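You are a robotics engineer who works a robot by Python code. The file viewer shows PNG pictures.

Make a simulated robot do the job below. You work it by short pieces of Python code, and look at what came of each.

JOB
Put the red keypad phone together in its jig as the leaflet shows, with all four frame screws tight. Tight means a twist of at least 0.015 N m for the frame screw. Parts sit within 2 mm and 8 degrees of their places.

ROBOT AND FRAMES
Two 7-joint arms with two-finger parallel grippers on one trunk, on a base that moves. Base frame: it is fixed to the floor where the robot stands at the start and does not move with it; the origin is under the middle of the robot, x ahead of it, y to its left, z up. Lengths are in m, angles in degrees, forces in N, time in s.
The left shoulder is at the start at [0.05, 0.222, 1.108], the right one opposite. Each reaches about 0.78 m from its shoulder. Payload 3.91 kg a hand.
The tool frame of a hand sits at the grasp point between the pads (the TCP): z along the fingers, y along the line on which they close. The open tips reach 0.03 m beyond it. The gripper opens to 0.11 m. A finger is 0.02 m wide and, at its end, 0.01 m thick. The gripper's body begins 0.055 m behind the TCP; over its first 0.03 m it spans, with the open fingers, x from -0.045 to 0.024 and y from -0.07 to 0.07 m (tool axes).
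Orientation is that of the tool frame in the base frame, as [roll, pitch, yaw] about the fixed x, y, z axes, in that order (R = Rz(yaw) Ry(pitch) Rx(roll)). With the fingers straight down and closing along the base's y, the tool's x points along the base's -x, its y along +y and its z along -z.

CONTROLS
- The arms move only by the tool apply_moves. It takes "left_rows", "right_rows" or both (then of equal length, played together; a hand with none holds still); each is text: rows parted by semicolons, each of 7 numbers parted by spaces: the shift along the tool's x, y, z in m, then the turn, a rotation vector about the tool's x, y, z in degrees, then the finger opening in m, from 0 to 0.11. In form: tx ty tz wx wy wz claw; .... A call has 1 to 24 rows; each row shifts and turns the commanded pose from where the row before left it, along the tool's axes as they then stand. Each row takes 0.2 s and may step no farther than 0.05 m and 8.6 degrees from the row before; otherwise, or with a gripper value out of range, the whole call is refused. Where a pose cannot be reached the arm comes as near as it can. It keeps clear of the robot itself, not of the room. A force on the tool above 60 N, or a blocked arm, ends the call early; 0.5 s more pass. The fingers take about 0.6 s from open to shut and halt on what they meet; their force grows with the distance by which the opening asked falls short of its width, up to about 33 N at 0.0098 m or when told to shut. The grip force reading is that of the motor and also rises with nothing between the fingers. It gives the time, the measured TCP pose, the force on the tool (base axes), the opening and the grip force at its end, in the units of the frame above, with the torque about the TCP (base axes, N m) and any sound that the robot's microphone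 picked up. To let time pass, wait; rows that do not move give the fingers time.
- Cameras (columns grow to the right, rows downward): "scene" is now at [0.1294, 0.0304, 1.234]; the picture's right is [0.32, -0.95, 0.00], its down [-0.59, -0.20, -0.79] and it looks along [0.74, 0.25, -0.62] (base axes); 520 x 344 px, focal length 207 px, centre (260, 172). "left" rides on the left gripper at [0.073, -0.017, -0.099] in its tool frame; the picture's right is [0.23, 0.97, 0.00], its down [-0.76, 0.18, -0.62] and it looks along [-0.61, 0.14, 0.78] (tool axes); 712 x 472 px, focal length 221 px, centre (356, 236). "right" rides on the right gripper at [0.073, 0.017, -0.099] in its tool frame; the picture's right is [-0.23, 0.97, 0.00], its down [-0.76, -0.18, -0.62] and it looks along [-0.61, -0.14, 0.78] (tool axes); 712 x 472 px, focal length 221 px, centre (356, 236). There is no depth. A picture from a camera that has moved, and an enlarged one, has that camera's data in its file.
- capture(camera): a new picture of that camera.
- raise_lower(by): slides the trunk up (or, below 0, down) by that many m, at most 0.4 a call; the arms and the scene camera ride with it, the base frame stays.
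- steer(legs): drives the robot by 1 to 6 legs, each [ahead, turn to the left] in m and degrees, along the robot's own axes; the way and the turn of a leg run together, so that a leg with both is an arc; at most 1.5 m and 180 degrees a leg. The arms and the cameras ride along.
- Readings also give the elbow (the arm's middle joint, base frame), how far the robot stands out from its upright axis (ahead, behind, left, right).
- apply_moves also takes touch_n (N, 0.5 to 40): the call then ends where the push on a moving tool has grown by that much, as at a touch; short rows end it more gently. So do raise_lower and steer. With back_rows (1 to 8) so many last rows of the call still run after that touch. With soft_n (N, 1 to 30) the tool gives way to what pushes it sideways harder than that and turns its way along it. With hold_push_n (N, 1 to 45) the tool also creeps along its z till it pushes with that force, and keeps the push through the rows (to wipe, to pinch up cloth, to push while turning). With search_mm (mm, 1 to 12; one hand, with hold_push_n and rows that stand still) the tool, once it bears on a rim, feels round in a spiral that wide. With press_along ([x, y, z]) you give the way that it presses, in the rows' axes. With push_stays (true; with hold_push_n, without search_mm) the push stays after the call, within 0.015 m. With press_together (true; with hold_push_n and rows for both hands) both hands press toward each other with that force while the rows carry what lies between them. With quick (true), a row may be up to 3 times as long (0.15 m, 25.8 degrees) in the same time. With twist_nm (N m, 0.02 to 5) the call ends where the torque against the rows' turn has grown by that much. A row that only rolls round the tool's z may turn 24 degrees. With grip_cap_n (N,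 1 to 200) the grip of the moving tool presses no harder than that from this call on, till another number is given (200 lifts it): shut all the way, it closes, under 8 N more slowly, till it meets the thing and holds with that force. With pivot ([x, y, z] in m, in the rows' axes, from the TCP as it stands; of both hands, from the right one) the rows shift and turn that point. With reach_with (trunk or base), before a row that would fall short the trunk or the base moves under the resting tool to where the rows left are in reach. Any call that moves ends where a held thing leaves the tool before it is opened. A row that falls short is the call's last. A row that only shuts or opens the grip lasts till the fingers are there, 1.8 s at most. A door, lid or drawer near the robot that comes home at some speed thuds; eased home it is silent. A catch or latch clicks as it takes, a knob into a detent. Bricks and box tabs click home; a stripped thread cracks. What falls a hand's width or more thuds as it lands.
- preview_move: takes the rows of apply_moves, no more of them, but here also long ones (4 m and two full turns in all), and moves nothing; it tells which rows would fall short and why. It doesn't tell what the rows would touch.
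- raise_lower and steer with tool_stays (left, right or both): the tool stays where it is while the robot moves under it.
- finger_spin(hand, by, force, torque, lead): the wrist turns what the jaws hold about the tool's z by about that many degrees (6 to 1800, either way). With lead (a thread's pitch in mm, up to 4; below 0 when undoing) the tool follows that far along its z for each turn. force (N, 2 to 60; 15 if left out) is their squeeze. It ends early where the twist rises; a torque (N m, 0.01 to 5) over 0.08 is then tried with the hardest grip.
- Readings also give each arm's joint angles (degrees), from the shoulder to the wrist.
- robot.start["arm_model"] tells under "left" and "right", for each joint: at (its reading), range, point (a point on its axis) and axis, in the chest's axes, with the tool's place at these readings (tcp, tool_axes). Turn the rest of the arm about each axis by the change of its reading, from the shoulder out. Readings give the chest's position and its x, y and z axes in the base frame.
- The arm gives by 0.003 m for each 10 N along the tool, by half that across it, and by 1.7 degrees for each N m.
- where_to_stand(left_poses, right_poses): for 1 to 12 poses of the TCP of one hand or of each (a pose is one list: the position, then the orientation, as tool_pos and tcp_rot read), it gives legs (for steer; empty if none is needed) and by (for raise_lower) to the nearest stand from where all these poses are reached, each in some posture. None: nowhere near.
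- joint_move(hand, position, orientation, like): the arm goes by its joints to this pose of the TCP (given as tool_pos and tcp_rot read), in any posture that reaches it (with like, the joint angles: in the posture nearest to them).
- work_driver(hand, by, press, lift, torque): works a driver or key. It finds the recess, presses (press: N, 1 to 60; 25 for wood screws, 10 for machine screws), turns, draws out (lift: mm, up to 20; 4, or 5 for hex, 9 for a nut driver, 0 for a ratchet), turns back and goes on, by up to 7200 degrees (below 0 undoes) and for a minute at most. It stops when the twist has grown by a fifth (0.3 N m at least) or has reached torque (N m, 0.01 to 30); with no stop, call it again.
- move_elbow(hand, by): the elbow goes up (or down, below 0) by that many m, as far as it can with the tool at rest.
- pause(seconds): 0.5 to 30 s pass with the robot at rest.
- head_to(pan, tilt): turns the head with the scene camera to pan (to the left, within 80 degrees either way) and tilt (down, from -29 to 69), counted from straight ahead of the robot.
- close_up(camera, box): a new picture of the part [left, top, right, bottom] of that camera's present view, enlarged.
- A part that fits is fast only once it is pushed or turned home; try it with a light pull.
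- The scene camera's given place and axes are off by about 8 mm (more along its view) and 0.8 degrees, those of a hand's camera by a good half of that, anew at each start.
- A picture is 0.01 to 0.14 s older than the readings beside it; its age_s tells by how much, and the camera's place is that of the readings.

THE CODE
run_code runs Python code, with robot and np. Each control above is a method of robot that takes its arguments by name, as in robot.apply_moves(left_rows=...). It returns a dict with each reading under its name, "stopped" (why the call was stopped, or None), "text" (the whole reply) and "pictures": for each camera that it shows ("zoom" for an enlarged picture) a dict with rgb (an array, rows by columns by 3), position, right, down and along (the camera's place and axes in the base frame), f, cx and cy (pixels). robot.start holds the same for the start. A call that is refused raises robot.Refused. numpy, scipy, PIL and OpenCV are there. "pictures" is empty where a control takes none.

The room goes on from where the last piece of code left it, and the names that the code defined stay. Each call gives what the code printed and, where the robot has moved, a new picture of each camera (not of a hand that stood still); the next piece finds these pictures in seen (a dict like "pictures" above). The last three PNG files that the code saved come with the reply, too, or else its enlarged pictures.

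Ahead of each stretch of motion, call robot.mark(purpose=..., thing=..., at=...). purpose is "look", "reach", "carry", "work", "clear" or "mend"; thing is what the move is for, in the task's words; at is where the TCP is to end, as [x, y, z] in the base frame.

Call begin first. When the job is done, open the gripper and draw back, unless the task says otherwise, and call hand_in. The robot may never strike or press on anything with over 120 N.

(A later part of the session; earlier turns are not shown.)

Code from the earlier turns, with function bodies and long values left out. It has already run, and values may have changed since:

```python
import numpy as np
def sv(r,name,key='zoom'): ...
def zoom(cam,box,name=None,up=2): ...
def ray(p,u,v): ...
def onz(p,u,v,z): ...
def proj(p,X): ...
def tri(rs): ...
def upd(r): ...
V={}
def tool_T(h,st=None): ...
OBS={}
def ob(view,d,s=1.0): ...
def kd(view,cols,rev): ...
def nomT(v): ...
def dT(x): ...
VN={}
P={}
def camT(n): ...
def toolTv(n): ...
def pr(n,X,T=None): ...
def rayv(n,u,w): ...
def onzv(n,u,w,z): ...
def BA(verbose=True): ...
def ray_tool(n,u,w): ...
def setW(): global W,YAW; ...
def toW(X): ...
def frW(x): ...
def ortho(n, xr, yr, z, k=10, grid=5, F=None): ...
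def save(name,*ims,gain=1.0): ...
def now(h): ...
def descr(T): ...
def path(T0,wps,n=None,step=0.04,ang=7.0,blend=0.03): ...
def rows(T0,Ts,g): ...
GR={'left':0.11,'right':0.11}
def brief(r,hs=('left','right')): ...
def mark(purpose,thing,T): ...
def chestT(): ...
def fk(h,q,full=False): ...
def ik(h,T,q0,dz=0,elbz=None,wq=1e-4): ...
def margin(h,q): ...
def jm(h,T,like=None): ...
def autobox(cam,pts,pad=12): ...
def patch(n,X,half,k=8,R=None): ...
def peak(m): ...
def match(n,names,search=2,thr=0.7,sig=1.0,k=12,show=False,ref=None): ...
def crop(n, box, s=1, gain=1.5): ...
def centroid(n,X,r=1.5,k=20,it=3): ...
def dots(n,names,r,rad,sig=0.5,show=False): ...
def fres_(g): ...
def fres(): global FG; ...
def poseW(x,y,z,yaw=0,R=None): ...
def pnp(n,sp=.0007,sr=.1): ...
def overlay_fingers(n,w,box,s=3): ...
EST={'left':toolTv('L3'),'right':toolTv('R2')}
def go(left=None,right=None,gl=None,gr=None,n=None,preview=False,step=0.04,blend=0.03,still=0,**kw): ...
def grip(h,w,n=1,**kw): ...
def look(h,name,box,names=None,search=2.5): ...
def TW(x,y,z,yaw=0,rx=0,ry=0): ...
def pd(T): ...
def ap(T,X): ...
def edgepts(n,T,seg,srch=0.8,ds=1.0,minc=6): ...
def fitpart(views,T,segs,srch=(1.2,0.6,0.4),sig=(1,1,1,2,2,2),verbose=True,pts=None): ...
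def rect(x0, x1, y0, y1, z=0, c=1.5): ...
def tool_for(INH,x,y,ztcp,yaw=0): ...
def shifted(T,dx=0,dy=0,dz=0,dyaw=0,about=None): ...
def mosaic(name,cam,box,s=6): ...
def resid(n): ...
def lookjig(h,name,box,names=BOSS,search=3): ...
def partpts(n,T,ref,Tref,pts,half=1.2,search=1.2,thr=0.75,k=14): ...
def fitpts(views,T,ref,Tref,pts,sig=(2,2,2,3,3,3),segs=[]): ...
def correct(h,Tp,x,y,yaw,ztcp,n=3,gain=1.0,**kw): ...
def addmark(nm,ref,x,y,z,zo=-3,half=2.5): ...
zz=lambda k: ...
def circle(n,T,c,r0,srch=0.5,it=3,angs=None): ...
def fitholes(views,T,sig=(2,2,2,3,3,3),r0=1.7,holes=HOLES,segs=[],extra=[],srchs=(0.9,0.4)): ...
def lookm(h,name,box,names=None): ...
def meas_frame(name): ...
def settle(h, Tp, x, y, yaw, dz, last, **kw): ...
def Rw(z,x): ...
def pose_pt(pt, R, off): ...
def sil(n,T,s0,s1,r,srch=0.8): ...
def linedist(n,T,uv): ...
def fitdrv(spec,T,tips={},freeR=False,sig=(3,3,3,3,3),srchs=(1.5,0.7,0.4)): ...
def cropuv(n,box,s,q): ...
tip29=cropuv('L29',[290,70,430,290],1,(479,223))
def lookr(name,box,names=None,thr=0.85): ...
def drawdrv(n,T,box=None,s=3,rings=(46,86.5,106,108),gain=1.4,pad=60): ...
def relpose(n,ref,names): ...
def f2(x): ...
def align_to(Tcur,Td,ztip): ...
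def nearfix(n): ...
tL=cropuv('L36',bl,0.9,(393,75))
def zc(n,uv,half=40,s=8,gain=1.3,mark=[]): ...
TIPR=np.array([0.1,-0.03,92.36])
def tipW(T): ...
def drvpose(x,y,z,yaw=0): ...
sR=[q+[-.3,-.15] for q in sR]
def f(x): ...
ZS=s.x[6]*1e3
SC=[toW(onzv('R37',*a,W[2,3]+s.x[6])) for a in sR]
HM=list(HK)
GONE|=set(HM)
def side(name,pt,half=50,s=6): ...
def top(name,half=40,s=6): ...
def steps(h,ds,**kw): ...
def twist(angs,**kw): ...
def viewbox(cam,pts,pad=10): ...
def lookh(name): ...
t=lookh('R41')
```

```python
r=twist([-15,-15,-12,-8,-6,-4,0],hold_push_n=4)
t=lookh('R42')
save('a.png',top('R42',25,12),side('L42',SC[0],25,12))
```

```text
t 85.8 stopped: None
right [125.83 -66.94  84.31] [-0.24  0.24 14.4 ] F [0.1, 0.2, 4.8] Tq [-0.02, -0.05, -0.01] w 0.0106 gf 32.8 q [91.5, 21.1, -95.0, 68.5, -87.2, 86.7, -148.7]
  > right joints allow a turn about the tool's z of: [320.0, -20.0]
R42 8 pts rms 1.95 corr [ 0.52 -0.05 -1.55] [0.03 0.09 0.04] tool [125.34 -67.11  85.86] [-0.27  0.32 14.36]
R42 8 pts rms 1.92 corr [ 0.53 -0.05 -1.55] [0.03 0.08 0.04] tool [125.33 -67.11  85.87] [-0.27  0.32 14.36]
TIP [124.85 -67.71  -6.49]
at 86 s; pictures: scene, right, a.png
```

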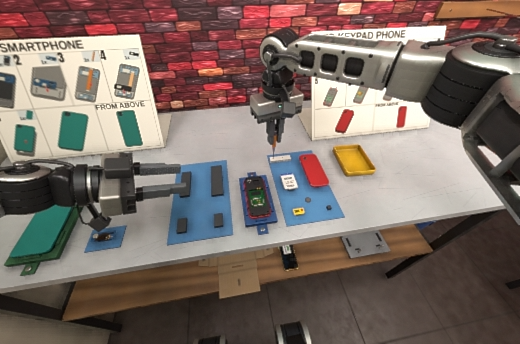

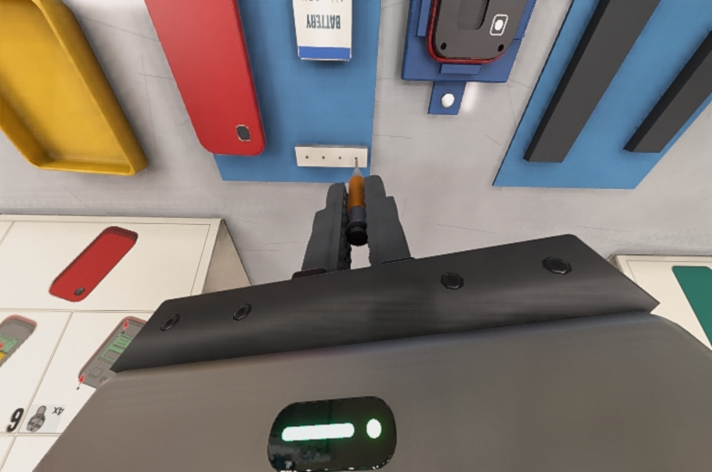

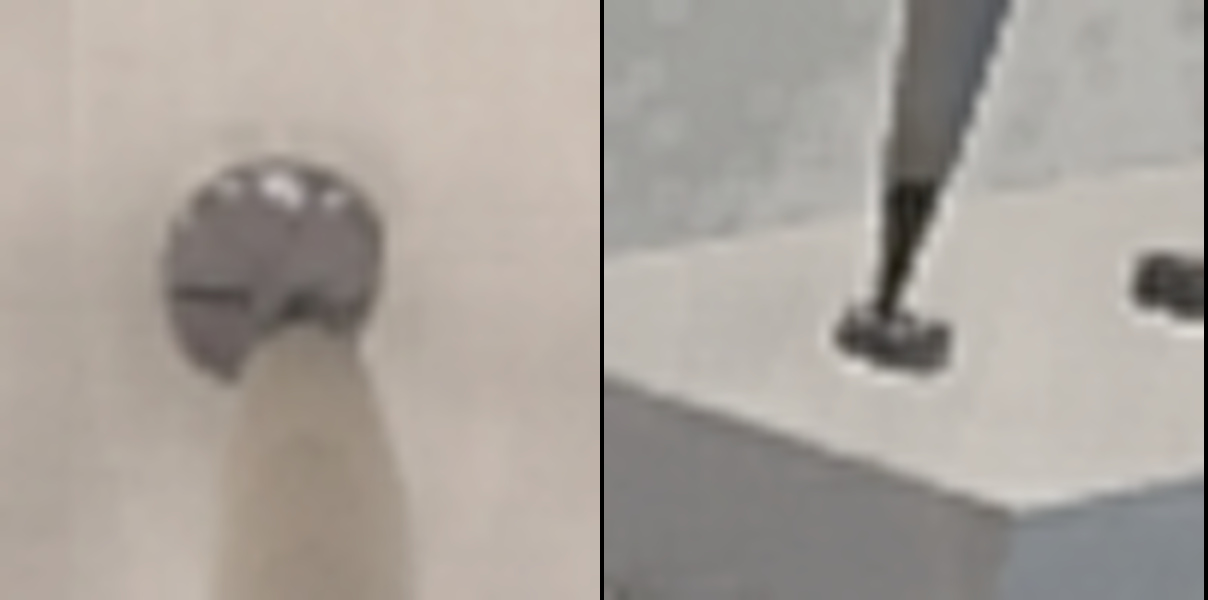

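```python
mark('carry','frame screw',shifted(EST['right'],0,0,7))
r=steps('right',[(0,0,1.5),(0,0,2),(0,0,2.5),(0,0,2)])
t=lookh('R43')
save('a.png',top('R43',35,8),side('L43',SC[0]+[0,0,4],35,8))
```

```text
t 86.9 stopped: None
right [126.77 -67.41  92.85] [-0.2   0.2  14.79] F [-0.5, 0.6, 0.0] Tq [-0.06, -0.01, -0.02] w 0.0106 gf 32.4 q [92.1, 21.3, -94.7, 68.7, -86.9, 87.4, -148.9]
  > right joints allow a turn about the tool's z of: [320.0, -20.0]
R43 9 pts rms 1.69 corr [1.64 0.67 0.13] [ 0.03  0.12 -0.04] tool [125.01 -67.19  92.72] [-0.24  0.33 14.83]
R43 9 pts rms 1.61 corr [1.64 0.67 0.13] [ 0.03  0.12 -0.04] tool [125.01 -67.18  92.72] [-0.24  0.32 14.83]
TIP [124.51 -67.74   0.36]
at 87 s; pictures: scene, right, a.png
```

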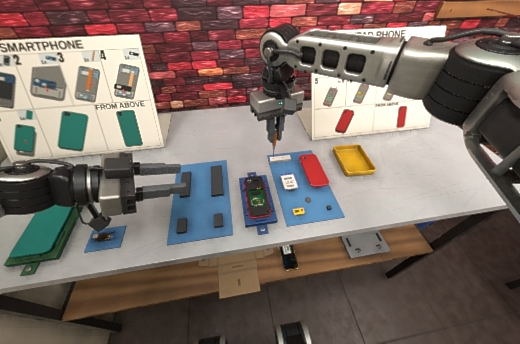

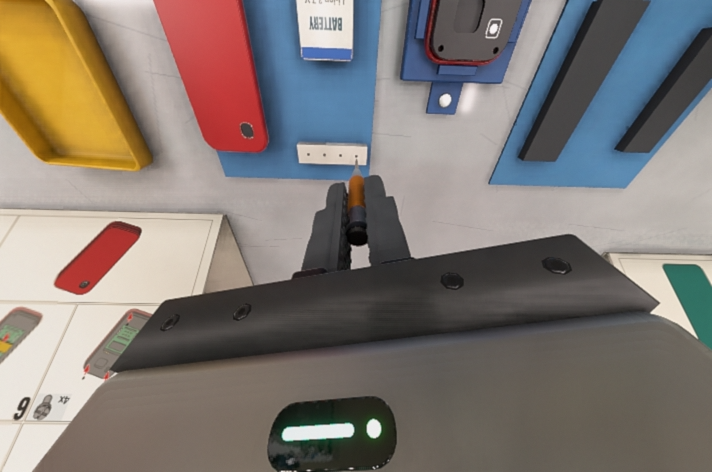

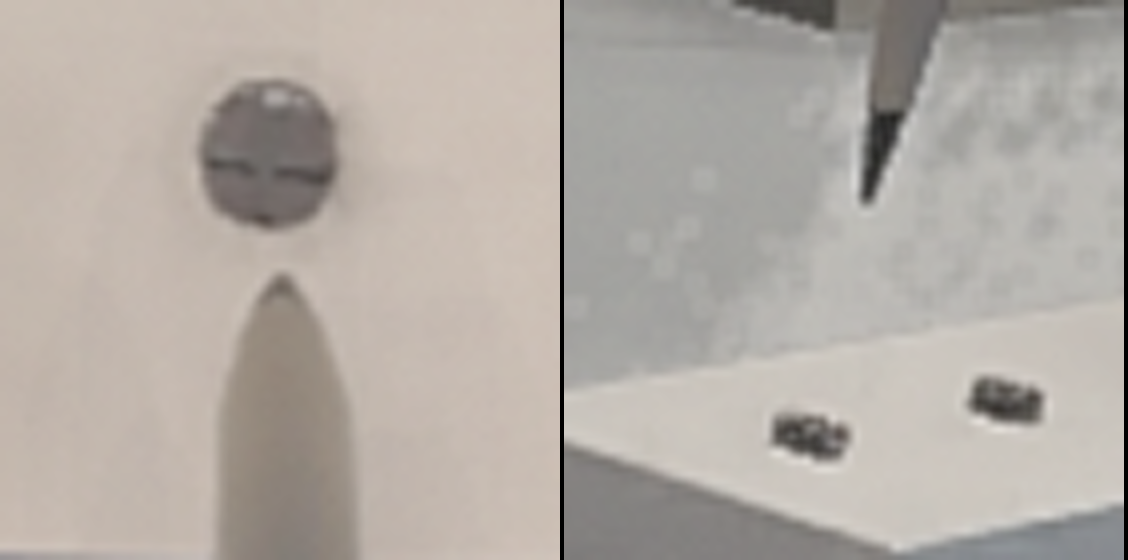

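```python
tip30=cropuv('L30',[300,70,420,290],0.8,(344,239))
save('a.png',zc('L29',tip29+[-5,22],32,8,2.6),zc('L30',tip30+[-5,22],32,8,2.6),zc('L36',tL+[-5,22],32,8,3.0))
save('b.png',zc('R37',sR[1],14,20,1.0),zc('R37',sR[2],14,20,1.0),zc('R43',pr('R43',frW(SC[1])),14,20,1.0))
```

```text
at 87 s; pictures: a.png, b.png
```

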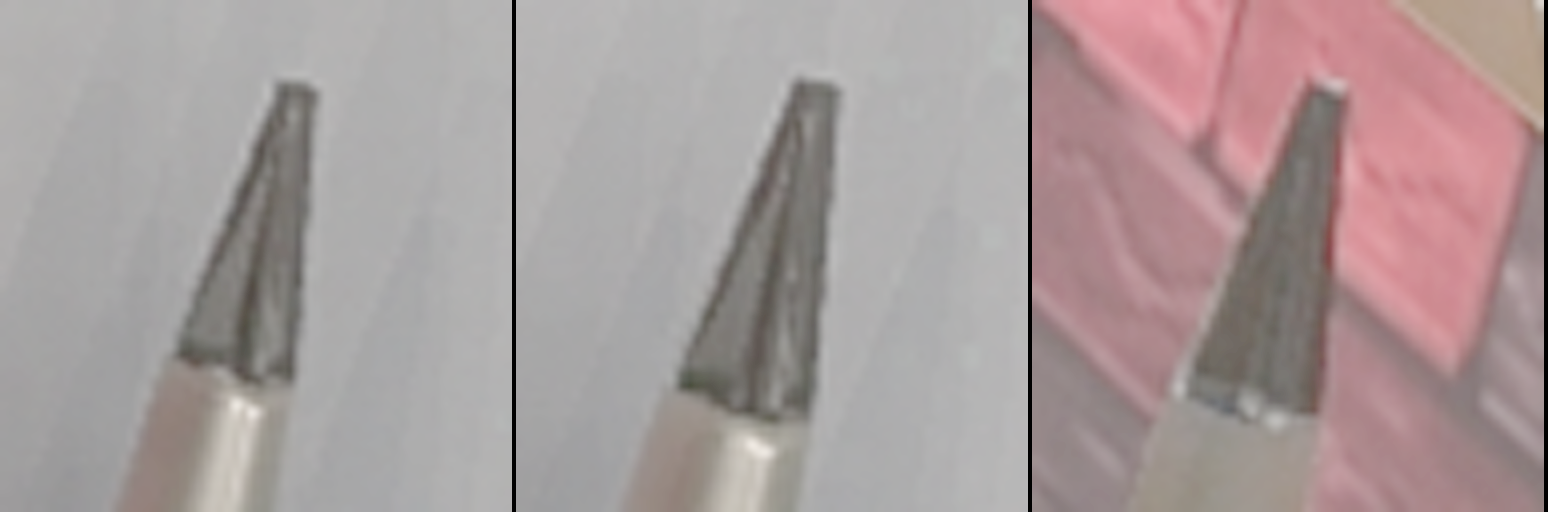

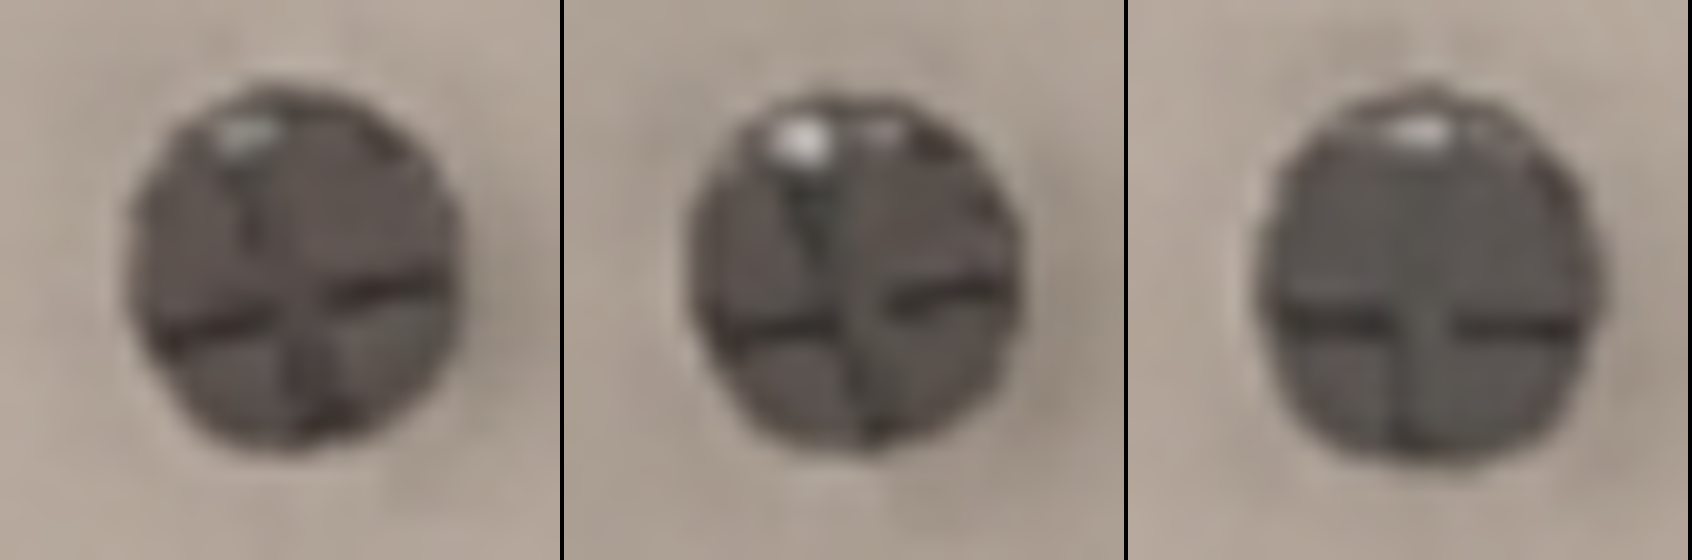

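```python
mark('work','frame screw',drvpose(SC[0][0],SC[0][1],ZS-0.5,14.8))
r=upd(robot.work_driver(hand='right',by=20,press=5,lift=8,torque=0.02));print(r['text'])
t=lookh('R44')
save('a.png',top('R44',35,8),side('L44',SC[0]+[0,0,4],35,8))
```

```text
t: 144.8
left_tool_pos: [0.6308, 0.2902, 0.9167]
left_tcp_rot: [-179.9, 70.0, 124.6]
left_wrist_force: [-0.5, -0.5, -0.3]
left_torque: [-0.01, 0.02, 0.01]
left_grip_width: 0.0453
left_grip_force: 0.0
left_joint angles: [94.7, 66.6, -121.4, 116.2, -1.4, 20.7, 72.1]
left_elbow: [0.3009, 0.5636, 1.1078]
right_tool_pos: [0.8268, 0.0999, 0.9054]
right_tcp_rot: [179.8, -0.1, 15.8]
right_wrist_force: [0.8, -0.5, -0.9]
right_torque: [0.0, -0.02, 0.03]
right_grip_width: 0.0106
right_grip_force: 33.3
right_joint angles: [88.7, 21.7, -90.1, 69.6, -91.0, 89.0, 49.9]
right_elbow: [0.6895, -0.1545, 1.0994]
trunk travel left (down, up): [-0.349, 0.134]
robot x, y, heading: [0.2755, 0.0435, 17.7]
stands out: [0.642, 0.293, 0.558, 0.376]
chest position: [0.2761, 0.0421, 1.1072]
chest axes: [[0.9523, 0.3051, 0.0], [-0.3051, 0.9523, 0.0], [0.0, 0.0, 1.0]]
head pan, tilt: [-8.0, 48.0]
stops so far: 1
turned: 17.0
Traceback (most recent call last):
  File "code71", line 7, in lookr
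    match(name,names,search=3,thr=thr,sig=0.7);pnp(name)
                                               ~~~^^^^^^
  File "code21", line 6, in pnp
    s=least_squares(f,np.zeros(6),x_scale=1e-3,loss='soft_l1',f_scale=2);VN[n]=s.x
  File "code21", line 5, in f
    VN[n]=x;return np.r_[((pr(n,X)-q[:,:2])/q[:,2:3]).ravel(),x/np.array([sp]*3+[np.radians(sr)]*3)]
                           ~~^^^^^
  File "code10", line 30, in pr
    v=V[n];T=camT(n) if T is None else T;Y=(np.asarray(X,float)-T[:3,3])@T[:3,:3]
                                            ~~~~~~~~~~~~~~~~~~~^~~~~~~~
ValueError: operands could not be broadcast together with shapes (0,) (3,)
at 145 s; pictures: scene, right, 943_zoom.png, 944_zoom.png, 945_zoom.png
```

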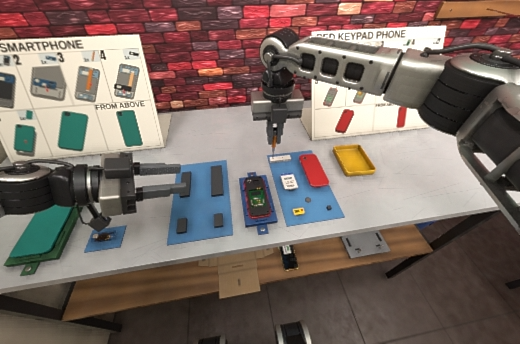

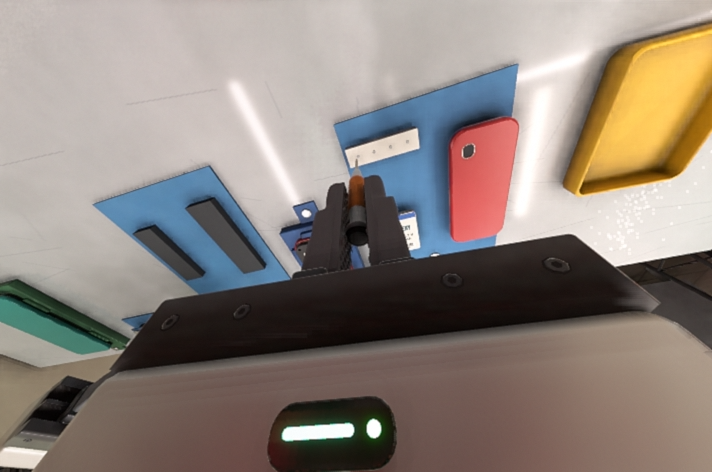

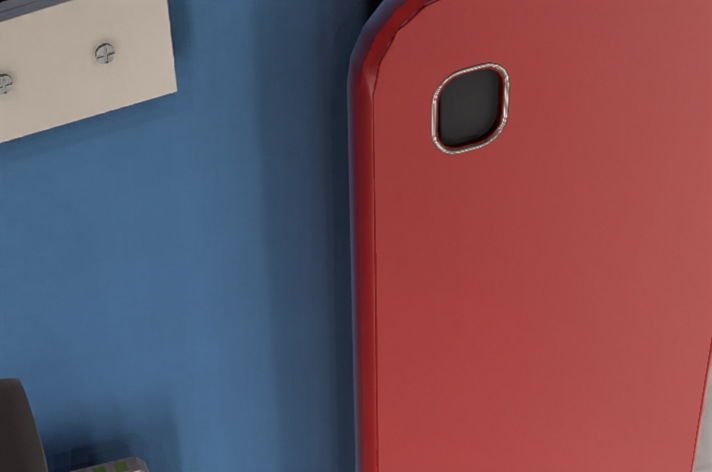

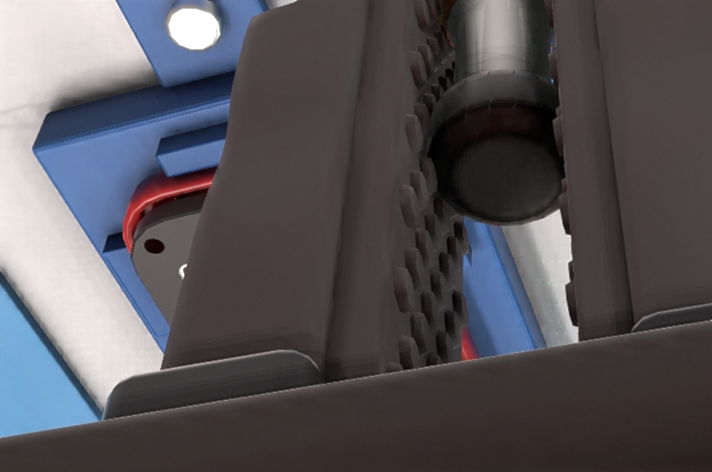

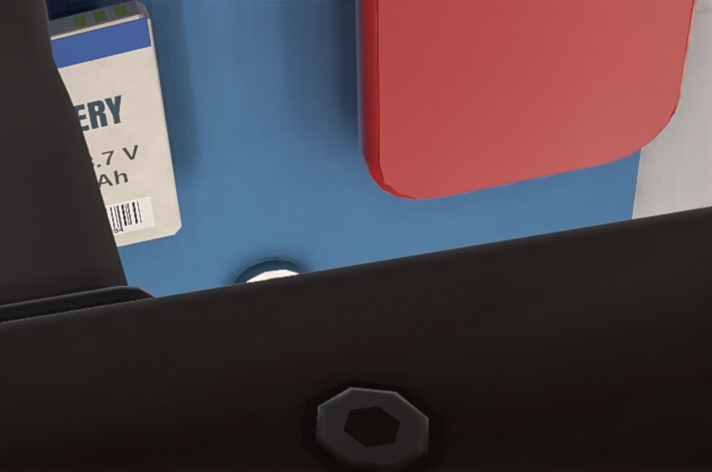

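```python
VN['R44']=np.zeros(6);EST['right']=now('right');print(descr(EST['right']),tipW(EST['right']),V['R44']['box'])
save('a.png',top('R44',35,8),side('L44',SC[0]+[0,0,2],35,8))
save('b.png',crop('R44',[335,120,430,185],2,1.2))
```

```text
(array([126.01, -64.97,  83.96]), array([  0.25,   0.16, 176.61])) [126.3486 -65.3663  -8.4016] [275, 134, 472, 248]
Traceback (most recent call last):
  File "code91", line 4, in <module>
    save('b.png',crop('R44',[335,120,430,185],2,1.2))
                 ~~~~^^^^^^^^^^^^^^^^^^^^^^^^^^^^^^^
  File "code17", line 14, in crop
    im=cv2.resize(im,None,fx=s,fy=s,interpolation=cv2.INTER_CUBIC);return (255*(im/255.)**(1/gain)).astype(np.uint8)
cv2.error: OpenCV(4.12.0) /io/opencv/modules/imgproc/src/resize.cpp:4208: error: (-215:Assertion failed) !ssize.empty() in function 'resize'
at 145 s; pictures: a.png
```

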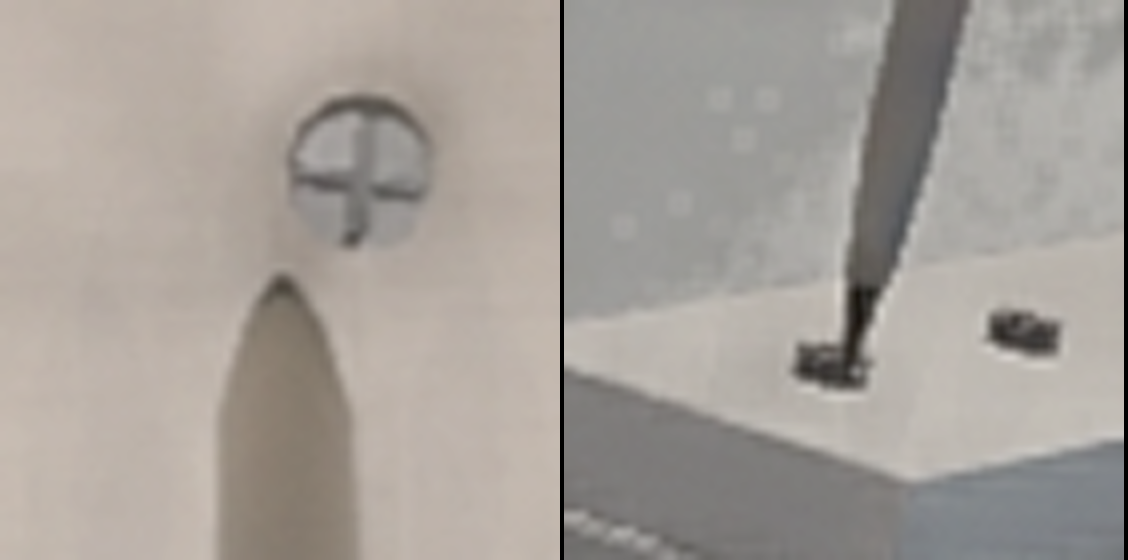

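```python
mosaic('R44','right',[180,50,540,260]);VN['R44']=np.zeros(6)
save('a.png',ortho('R44',(70,160),(-170,20),ZS,8,10),gain=1.1)
```

```text
at 145 s; pictures: a.png
```

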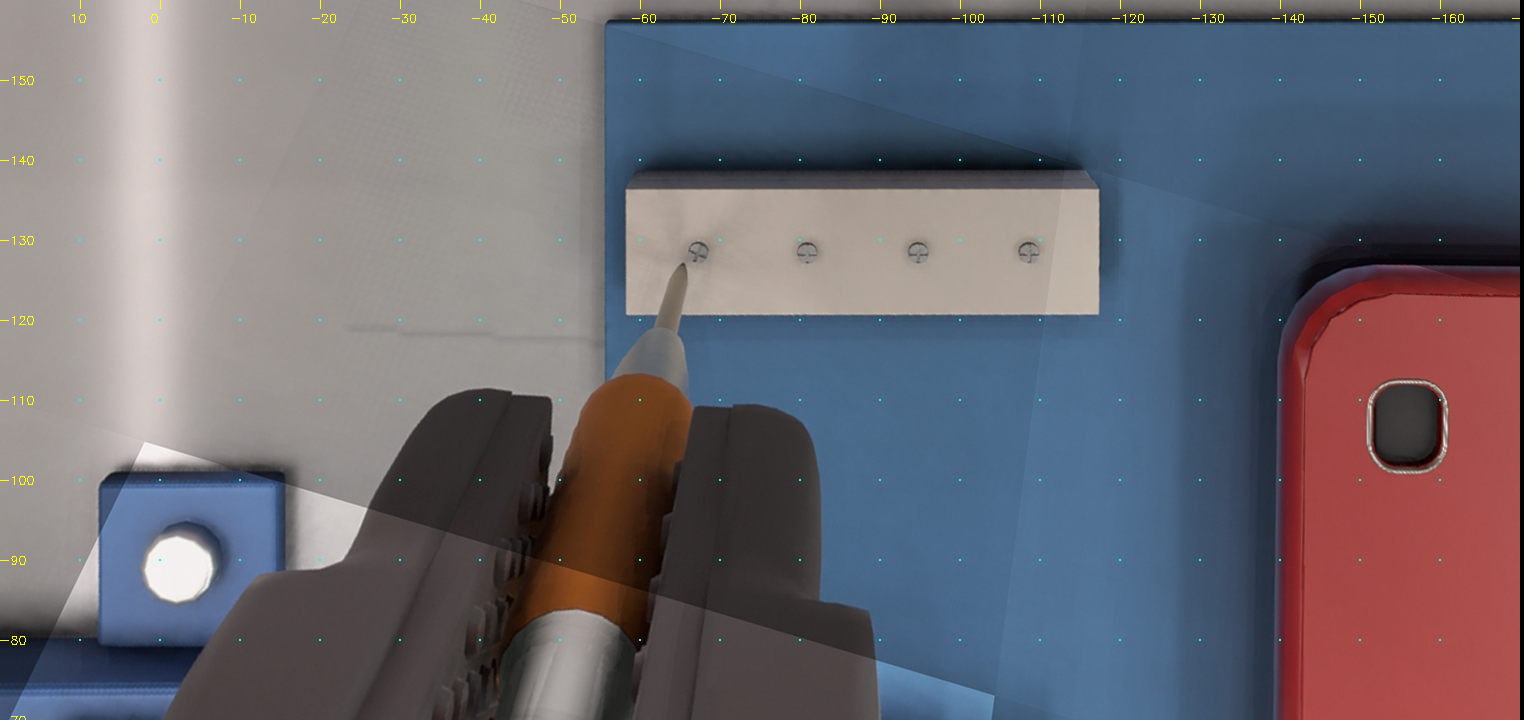

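```python
for k,q in dict(g0=(136.4,-58.3),g1=(136.4,-117.3),g2=(120.6,-58.3),g3=(120.8,-117.3)).items(): OBS[('R44',k)]=(*pr('R44',frW([*q,ZS])),0.7)
for i,q in((1,(128.3,-80.9)),(2,(128.3,-94.7)),(3,(128.3,-108.5))):
    P['t%d'%i]=frW(SC[i]);GONE.add('t%d'%i);OBS[('R44','t%d'%i)]=(*pr('R44',frW([*q,ZS])),0.7)
pnp('R44',.003,.1);print(resid('R44'),tipW(toolTv('R44')))
def headpos(n,g,ztop,r0=1.3,srch=0.45):
    c=toW(camT(n)[:3,3]);az=np.degrees(np.arctan2(c[1]-g[1],c[0]-g[0]))
    c,ra,e=circle(n,W,(g[0],g[1],ztop-0.45),r0,srch,4,az+np.arange(-125,126,5))
    return c,ra,e
for n in('R37','R43','R44'):
    print(n,[(np.round(headpos(n,SC[i],ZS)[0][:2],2).tolist(),round(headpos(n,SC[i],ZS)[1],2)) for i in range(4)])
for n in('R39','R40','R41','R42'):
    c,ra,e=headpos(n,SC[0],ZS);t=toW(onzv(n,*pr(n,ap(toolTv(n),TIPR)),frW([0,0,ZS])[2]));print(n,'tip-head',np.round(t[:2]-c[:2],2),round(ra,2),round(e,3))
```

```text
R44 7 pts rms 0.81 corr [-2.75  1.22 -2.53] [-0.   -0.   -0.01] tool [123.18 -66.01  86.49] [  0.26   0.16 176.61]
{'g0': [-0.01, -0.0], 'g1': [-0.2, -0.02], 'g2': [-0.11, -0.0], 'g3': [0.0, -0.02], 't1': [0.12, 0.04], 't2': [0.09, 0.01], 't3': [0.07, 0.01]} [123.5194 -66.4106  -5.8726]
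R37 [([124.42, -67.97], np.float64(1.29)), ([124.48, -81.96], np.float64(1.3)), ([124.52, -95.95], np.float64(1.3)), ([124.54, -109.94], np.float64(1.31))]
R43 [([124.65, -68.09], np.float64(1.29)), ([124.51, -81.9], np.float64(1.29)), ([124.55, -95.9], np.float64(1.3)), ([124.59, -109.9], np.float64(1.3))]
R44 [([124.72, -68.09], np.float64(1.31)), ([124.73, -81.84], np.float64(1.21)), ([124.37, -96.03], np.float64(1.28)), ([124.63, -110.04], np.float64(1.34))]
R39 tip-head [-0.15  0.13] 1.25 0.026
R40 tip-head [0.26 0.05] 1.27 0.028
R41 tip-head [0.34 0.31] 1.3 0.037
R42 tip-head [0.3  0.46] 1.31 0.031
at 145 s; pictures: none, as the robot has not moved
```

```python
for k,q in dict(u0=(132.6,-58.9,-7.6),u1=(132.8,-119,-7.6),u2=(116.6,-58.9,-7.6),u3=(116.7,-119,-7.6),u4=(151.7,-54.9,-17.1),u5=(107,-158,0),u6=(92,11,-15.6),u7=(92,-12,-15.6),u8=(151.7,-194,-17.1)).items(): addmark(k,'R44',*q,zo=q[2],half=7 if k=='u5' else 2.5)
UM=['u%d'%i for i in range(9)];GONE|=set(UM)
def lookh2(name,i,marks=UM,box=[270,55,530,225]):
    lookr(name,box,marks,thr=0.85);t=tipW(EST['right'])
    c,ra,e=headpos(name,SC[i],ZS);tt=toW(onzv(name,*pr(name,ap(EST['right'],TIPR)),frW([0,0,ZS])[2]))
    print('TIP',np.round(t,2),'head',np.round(c[:2],2),round(ra,2),round(e,3),'tip-head if touching',np.round(tt[:2]-c[:2],2));return t,c,tt
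EST['right']=toolTv('R44');t=tipW(EST['right'])
mark('mend','frame screw',drvpose(124.7,-68.1,ZS-0.5,176.6))
r=steps('right',[(0,0,1.6),(0.6,-0.8,0.3),(124.7-t[0]-0.6,-68.09-t[1]+0.8,0),(0,0,-1),(0,0,-1),(0,0,-1),(0,0,-1),(0,0,-1)],touch_n=2.5)
t,c,tt=lookh2('R45',0)
save('a.png',top('R45',25,12),side('L45',SC[0],25,12))
```

```text
t 146.9 stopped: stopped in row 8 (right hand): the force on the tool changed by as much as was asked; the commanded pose now lies on the row's line, as far along as the tool got
right [124.43 -66.88  84.87] [  0.27   0.07 176.5 ] F [0.3, 0.2, 0.7] Tq [0.01, -0.01, 0.01] w 0.0106 gf 33.3 q [88.7, 21.9, -90.1, 69.5, -91.1, 89.1, 49.6]
  > right joints allow a turn about the tool's z of: [120.0, -220.0]
  > stopped in row 8 (right hand): the force on the tool changed by as much as was asked; the commanded pose now lies on the row's line, as far along as the tool got
R45 9 pts rms 0.78 corr [-0.43  1.07 -1.7 ] [-0.06  0.03 -0.09] tool [123.94 -67.91  86.58] [  0.32   0.1  176.59]
R45 9 pts rms 0.77 corr [-0.41  1.09 -1.69] [-0.05  0.02 -0.09] tool [123.95 -67.93  86.57] [  0.31   0.09 176.59]
TIP [124.16 -68.42  -5.79] head [124.74 -68.08] 1.29 0.018 tip-head if touching [-0.87 -0.27]
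at 147 s; pictures: scene, a.png
```

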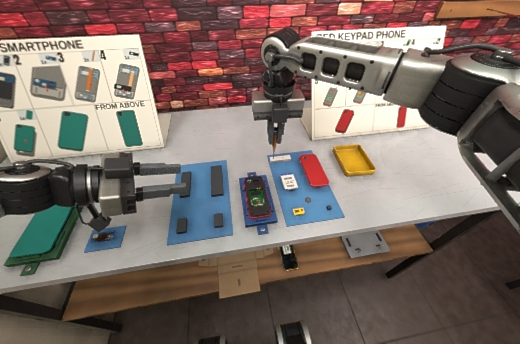

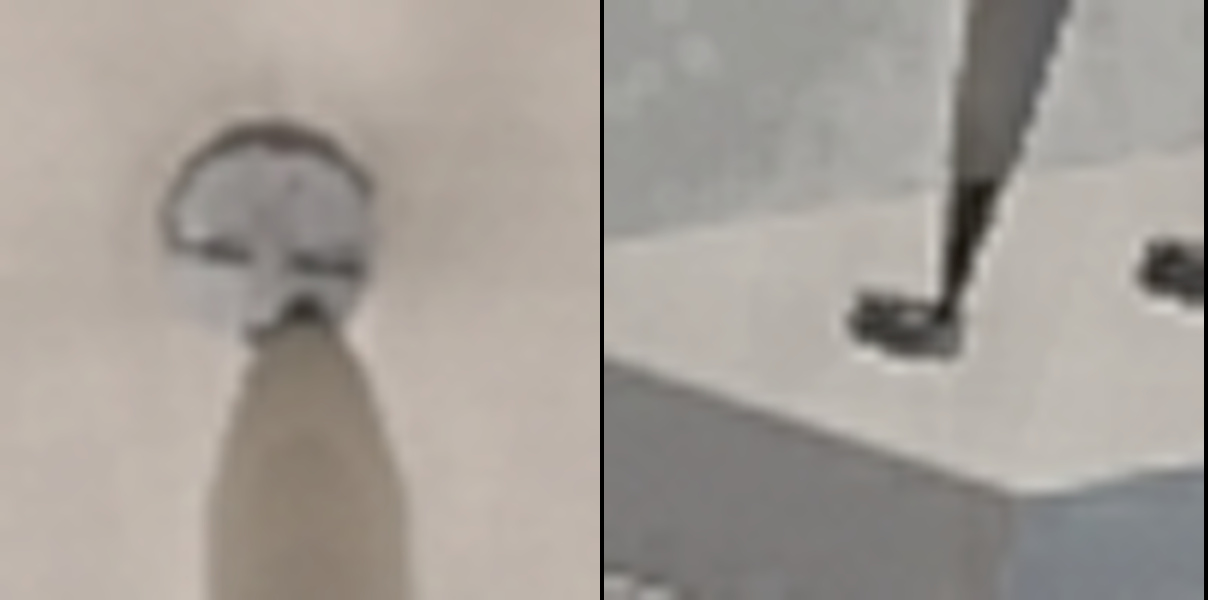

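```python
r=steps('right',[(0.3,0.09,0),(0.3,0.09,0),(0,0,0)],hold_push_n=2)
t,c,tt=lookh2('R46',0)
save('a.png',top('R46',25,12),side('L46',SC[0],25,12))
```

```text
t 147.8 stopped: None
right [126.78 -66.52  85.9 ] [  0.37   0.1  176.36] F [0.5, -1.0, 2.4] Tq [-0.04, 0.04, 0.01] w 0.0106 gf 33.6 q [88.7, 21.6, -90.1, 69.0, -91.1, 89.1, 49.5]
  > right joints allow a turn about the tool's z of: [120.0, -220.0]
R46 9 pts rms 0.61 corr [-1.75  0.94 -0.61] [-0.04 -0.   -0.16] tool [124.97 -67.34  86.52] [  0.42   0.1  176.52]
R46 9 pts rms 0.63 corr [-1.76  0.93 -0.61] [-0.04 -0.   -0.17] tool [124.96 -67.34  86.52] [  0.42   0.1  176.53]
TIP [125.18 -67.99  -5.84] head [124.72 -68.07] 1.31 0.014 tip-head if touching [0.19 0.15]
at 148 s; pictures: scene, a.png
```

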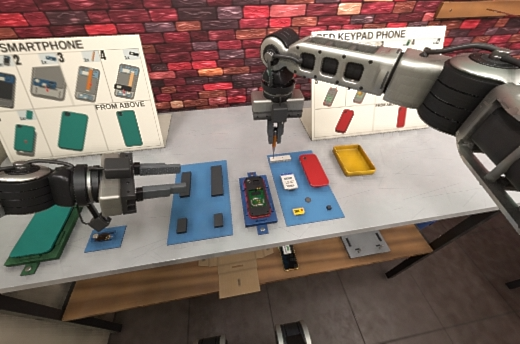

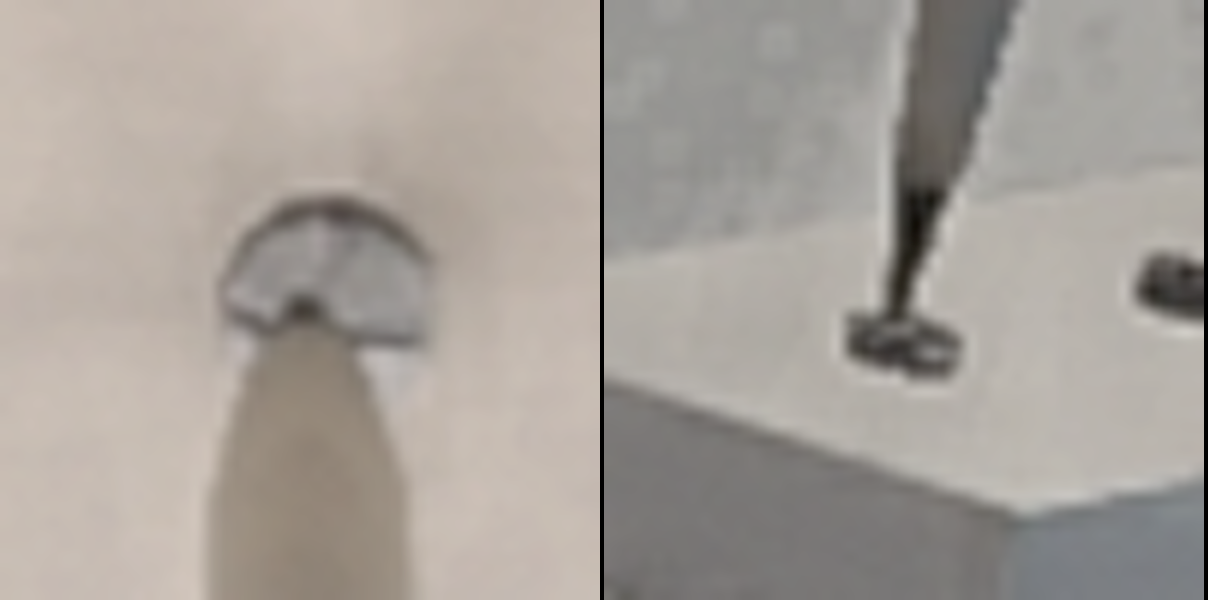

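```python
def spiral(c,r0,r1,turns,n=21,end=3):
    th=np.linspace(0,2*np.pi*turns,n);rr=np.linspace(r0,r1,n)
    pts=np.r_[[[0,0]],np.c_[rr*np.cos(th),rr*np.sin(th)]+c,[c]*end]
    return [(*d,0) for d in np.diff(pts,axis=0)]
r=steps('right',spiral(-(tt[:2]-c[:2]),0.0,0.42,3),hold_push_n=3)
t,c,tt=lookh2('R47',0)
save('a.png',top('R47',25,12),side('L47',SC[0],25,12))
```

```text
t 152.8 stopped: None
right [126.56 -66.77  85.94] [  0.24   0.18 176.42] F [-0.8, 0.0, 4.0] Tq [0.01, -0.03, -0.02] w 0.0106 gf 32.7 q [88.7, 21.8, -90.1, 69.2, -91.1, 89.0, 49.5]
  > right joints allow a turn about the tool's z of: [120.0, -220.0]
R47 9 pts rms 0.62 corr [-1.71  0.95 -0.57] [-0.04 -0.   -0.15] tool [124.79 -67.61  86.51] [  0.28   0.18 176.57]
R47 9 pts rms 0.62 corr [-1.71  0.96 -0.56] [-0.04 -0.01 -0.15] tool [124.79 -67.62  86.49] [  0.28   0.17 176.57]
TIP [125.14 -68.06  -5.86] head [124.72 -68.17] 1.3 0.025 tip-head if touching [0.16 0.17]
at 153 s; pictures: scene, a.png
```

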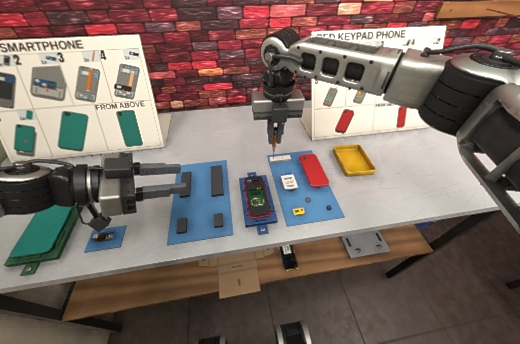

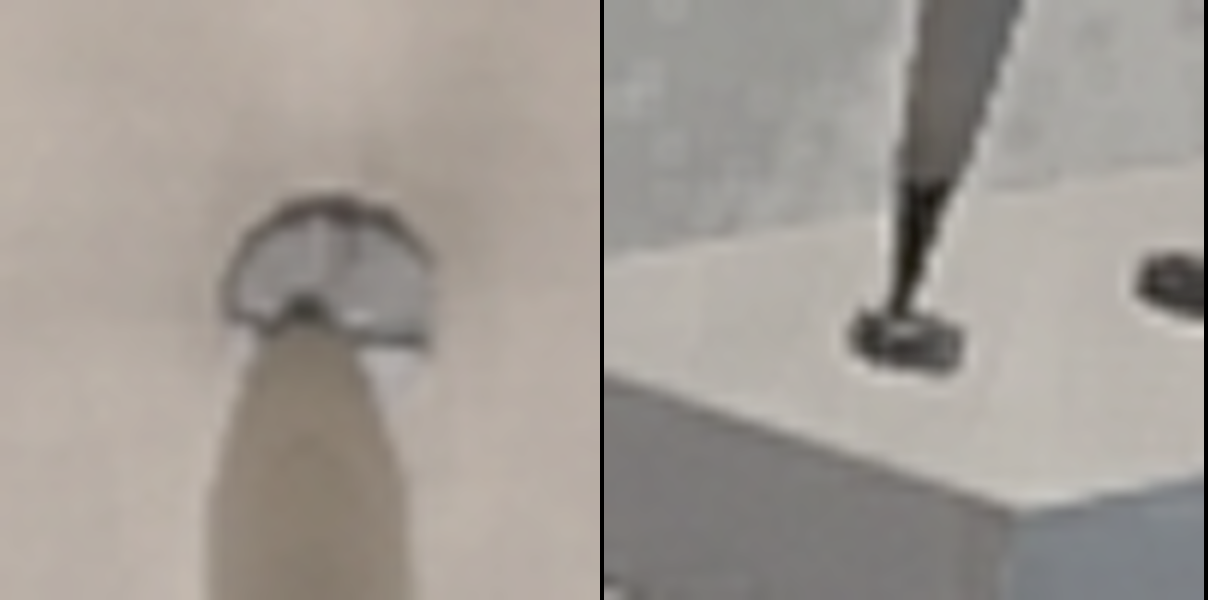

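```python
d=-(tt[:2]-c[:2]);d/=np.linalg.norm(d)
r=steps('right',[(*(d*0.1),0)]*6+[(0,0,0)],hold_push_n=2)
t,c,tt=lookh2('R48',0)
save('a.png',top('R48',25,12),side('L48',SC[0],25,12))
```

```text
t 154.3 stopped: None
right [124.54 -67.83  86.1 ] [  0.05   0.26 176.51] F [0.8, 0.8, 3.0] Tq [0.08, -0.03, 0.01] w 0.0106 gf 33.3 q [88.7, 22.1, -90.1, 69.7, -91.1, 88.9, 49.6]
  > right joints allow a turn about the tool's z of: [120.0, -220.0]
R48 9 pts rms 0.81 corr [-0.82  0.29 -0.53] [-0.04  0.01 -0.08] tool [123.69 -68.07  86.63] [  0.09   0.26 176.6 ]
R48 9 pts rms 0.82 corr [-0.82  0.3  -0.53] [-0.04  0.   -0.09] tool [123.7  -68.08  86.62] [  0.09   0.26 176.6 ]
TIP [124.21 -68.22  -5.73] head [124.57 -68.17] 1.32 0.019 tip-head if touching [-0.66  0.03]
at 154 s; pictures: scene, a.png
```

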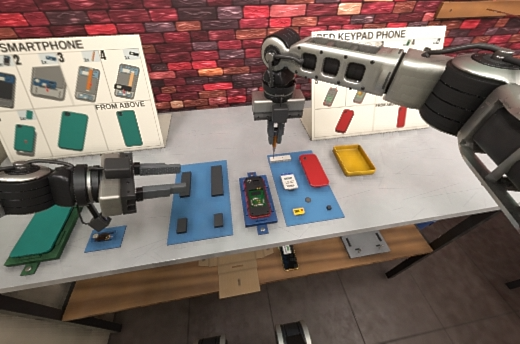

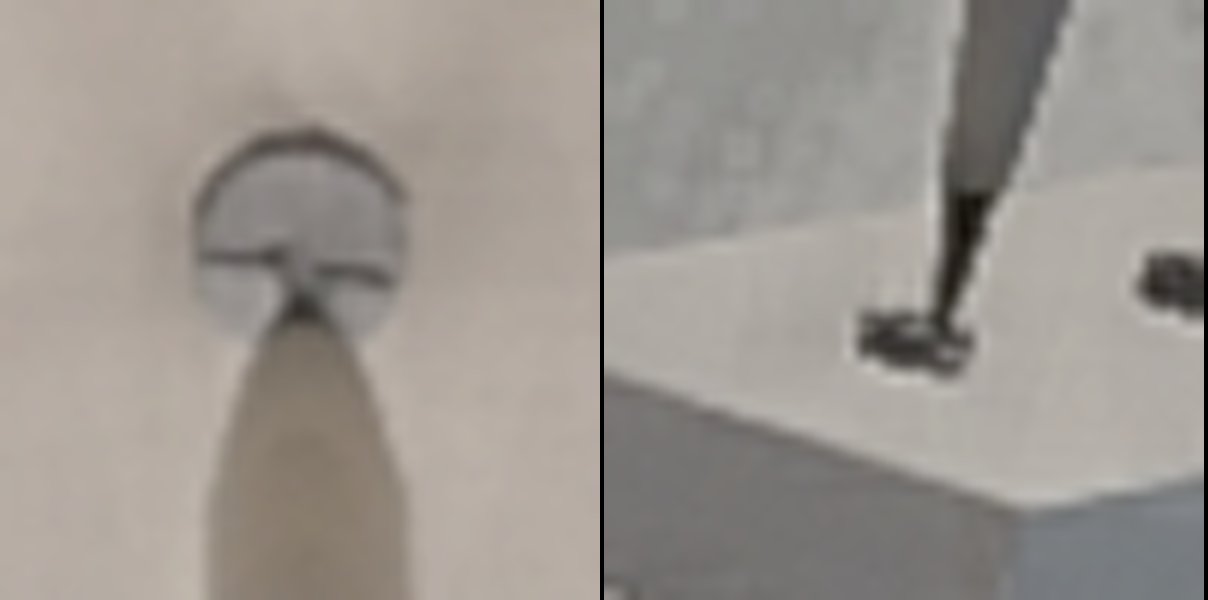

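```python
r=steps('right',[(0.1,0,0)]*3+[(0,0,0)]*2,hold_push_n=3)
t,c,tt=lookh2('R49',0)
save('a.png',top('R49',25,12),side('L49',SC[0],25,12))
```

```text
t 155.6 stopped: None
right [124.58 -67.9   86.12] [  0.02   0.25 176.5 ] F [-0.4, 0.3, 2.8] Tq [0.09, -0.05, -0.02] w 0.0106 gf 32.6 q [88.7, 22.1, -90.0, 69.7, -91.1, 88.9, 49.6]
  > right joints allow a turn about the tool's z of: [120.0, -220.0]
R49 9 pts rms 0.76 corr [-0.89  0.29 -0.49] [-0.06  0.01 -0.08] tool [123.68 -68.13  86.61] [  0.08   0.26 176.58]
R49 9 pts rms 0.77 corr [-0.88  0.3  -0.5 ] [-0.05  0.01 -0.08] tool [123.68 -68.15  86.62] [  0.08   0.26 176.58]
TIP [124.19 -68.27  -5.74] head [124.52 -68.16] 1.36 0.017 tip-head if touching [-0.63 -0.03]
at 156 s; pictures: scene, a.png
```

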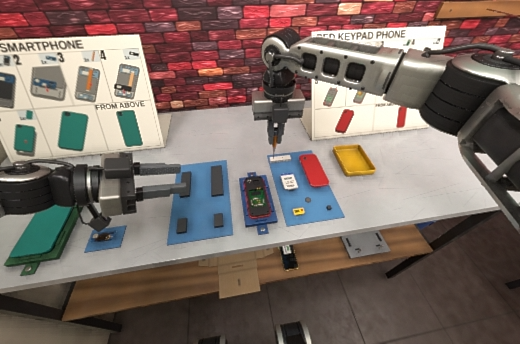

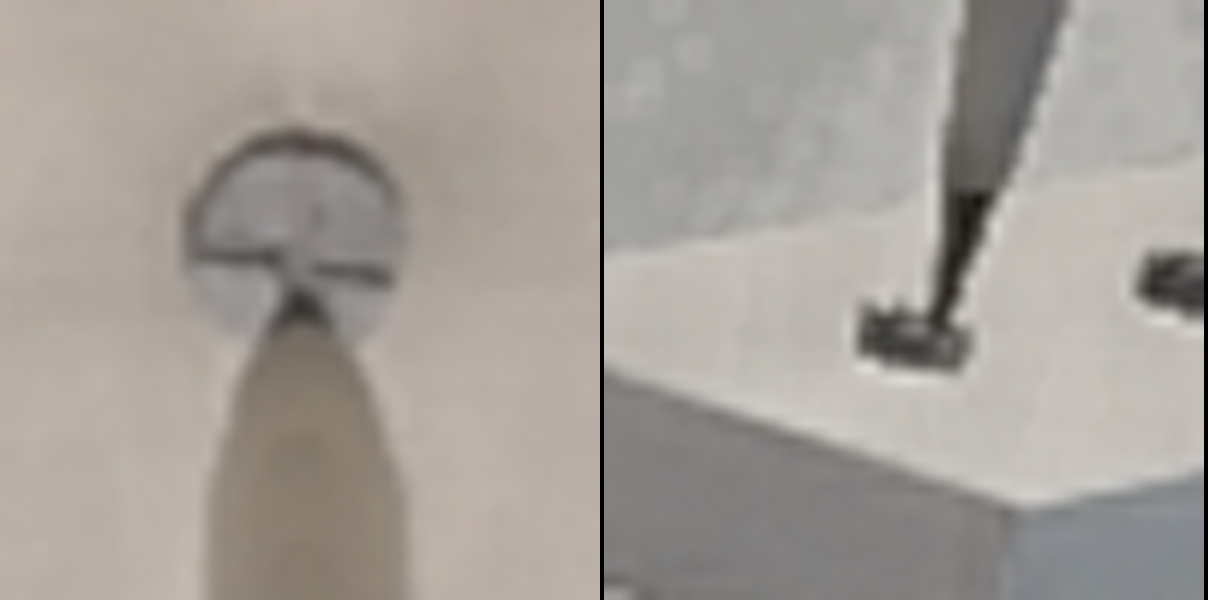

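```python
r=steps('right',[(0,0,0)]*2+[(0.07,0,0)]*5+[(0,0,0)]*2,hold_push_n=6)
t,c,tt=lookh2('R50',0)
save('a.png',top('R50',25,12),side('L50',SC[0],25,12))
```

```text
t 157.7 stopped: None
right [125.12 -67.68  85.17] [  0.19  -0.14 176.48] F [-1.0, 0.1, 4.9] Tq [0.0, 0.14, -0.01] w 0.0106 gf 32.7 q [88.6, 21.7, -90.0, 68.9, -90.9, 89.2, 49.3]
  > right joints allow a turn about the tool's z of: [120.0, -220.0]
R50 9 pts rms 0.75 corr [-0.75  0.33 -1.39] [-0.03  0.01 -0.06] tool [124.35 -67.96  86.56] [  0.21  -0.13 176.53]
R50 9 pts rms 0.74 corr [-0.74  0.35 -1.37] [-0.02 -0.   -0.06] tool [124.36 -67.98  86.54] [  0.21  -0.14 176.53]
TIP [124.21 -68.28  -5.82] head [124.54 -68.16] 1.35 0.026 tip-head if touching [-0.61 -0.05]
at 158 s; pictures: scene, a.png
```

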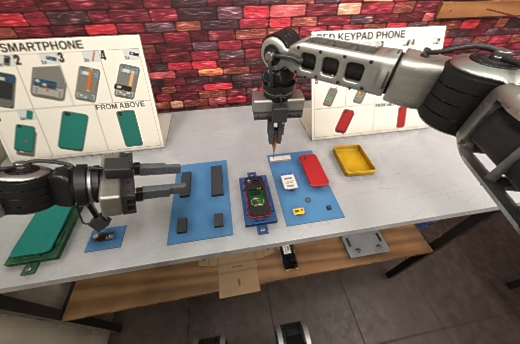

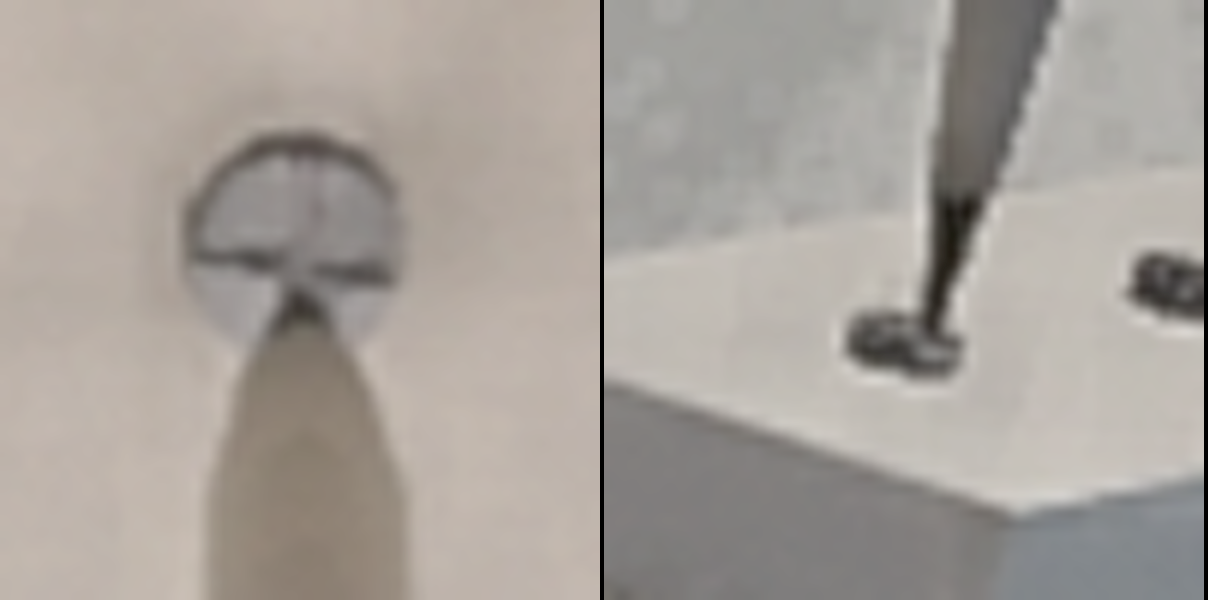

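```python
r=steps('right',[(0.1,0,0)]*7+[(0,0,0)]*2,hold_push_n=4)
t,c,tt=lookh2('R51',0)
save('a.png',top('R51',25,12),side('L51',SC[0],25,12))
```

```text
t 159.7 stopped: None
right [127.12 -66.94  84.79] [  0.11  -0.14 176.29] F [-1.3, 0.5, 3.6] Tq [-0.01, 0.07, 0.03] w 0.0106 gf 33.3 q [88.7, 21.7, -90.0, 68.7, -90.9, 89.2, 49.1]
  > right joints allow a turn about the tool's z of: [120.0, -220.0]
R51 8 pts rms 0.65 corr [-1.81  1.51 -1.64] [-0.14  0.03 -0.2 ] tool [125.22 -68.32  86.44] [  0.25  -0.11 176.49]
R51 9 pts rms 0.70 corr [-1.78  1.57 -1.73] [-0.1   0.01 -0.21] tool [125.26 -68.39  86.53] [  0.21  -0.13 176.49]
TIP [125.12 -68.7   -5.83] head [124.59 -68.2 ] 1.35 0.025 tip-head if touching [ 0.26 -0.43]
at 160 s; pictures: scene, a.png
```

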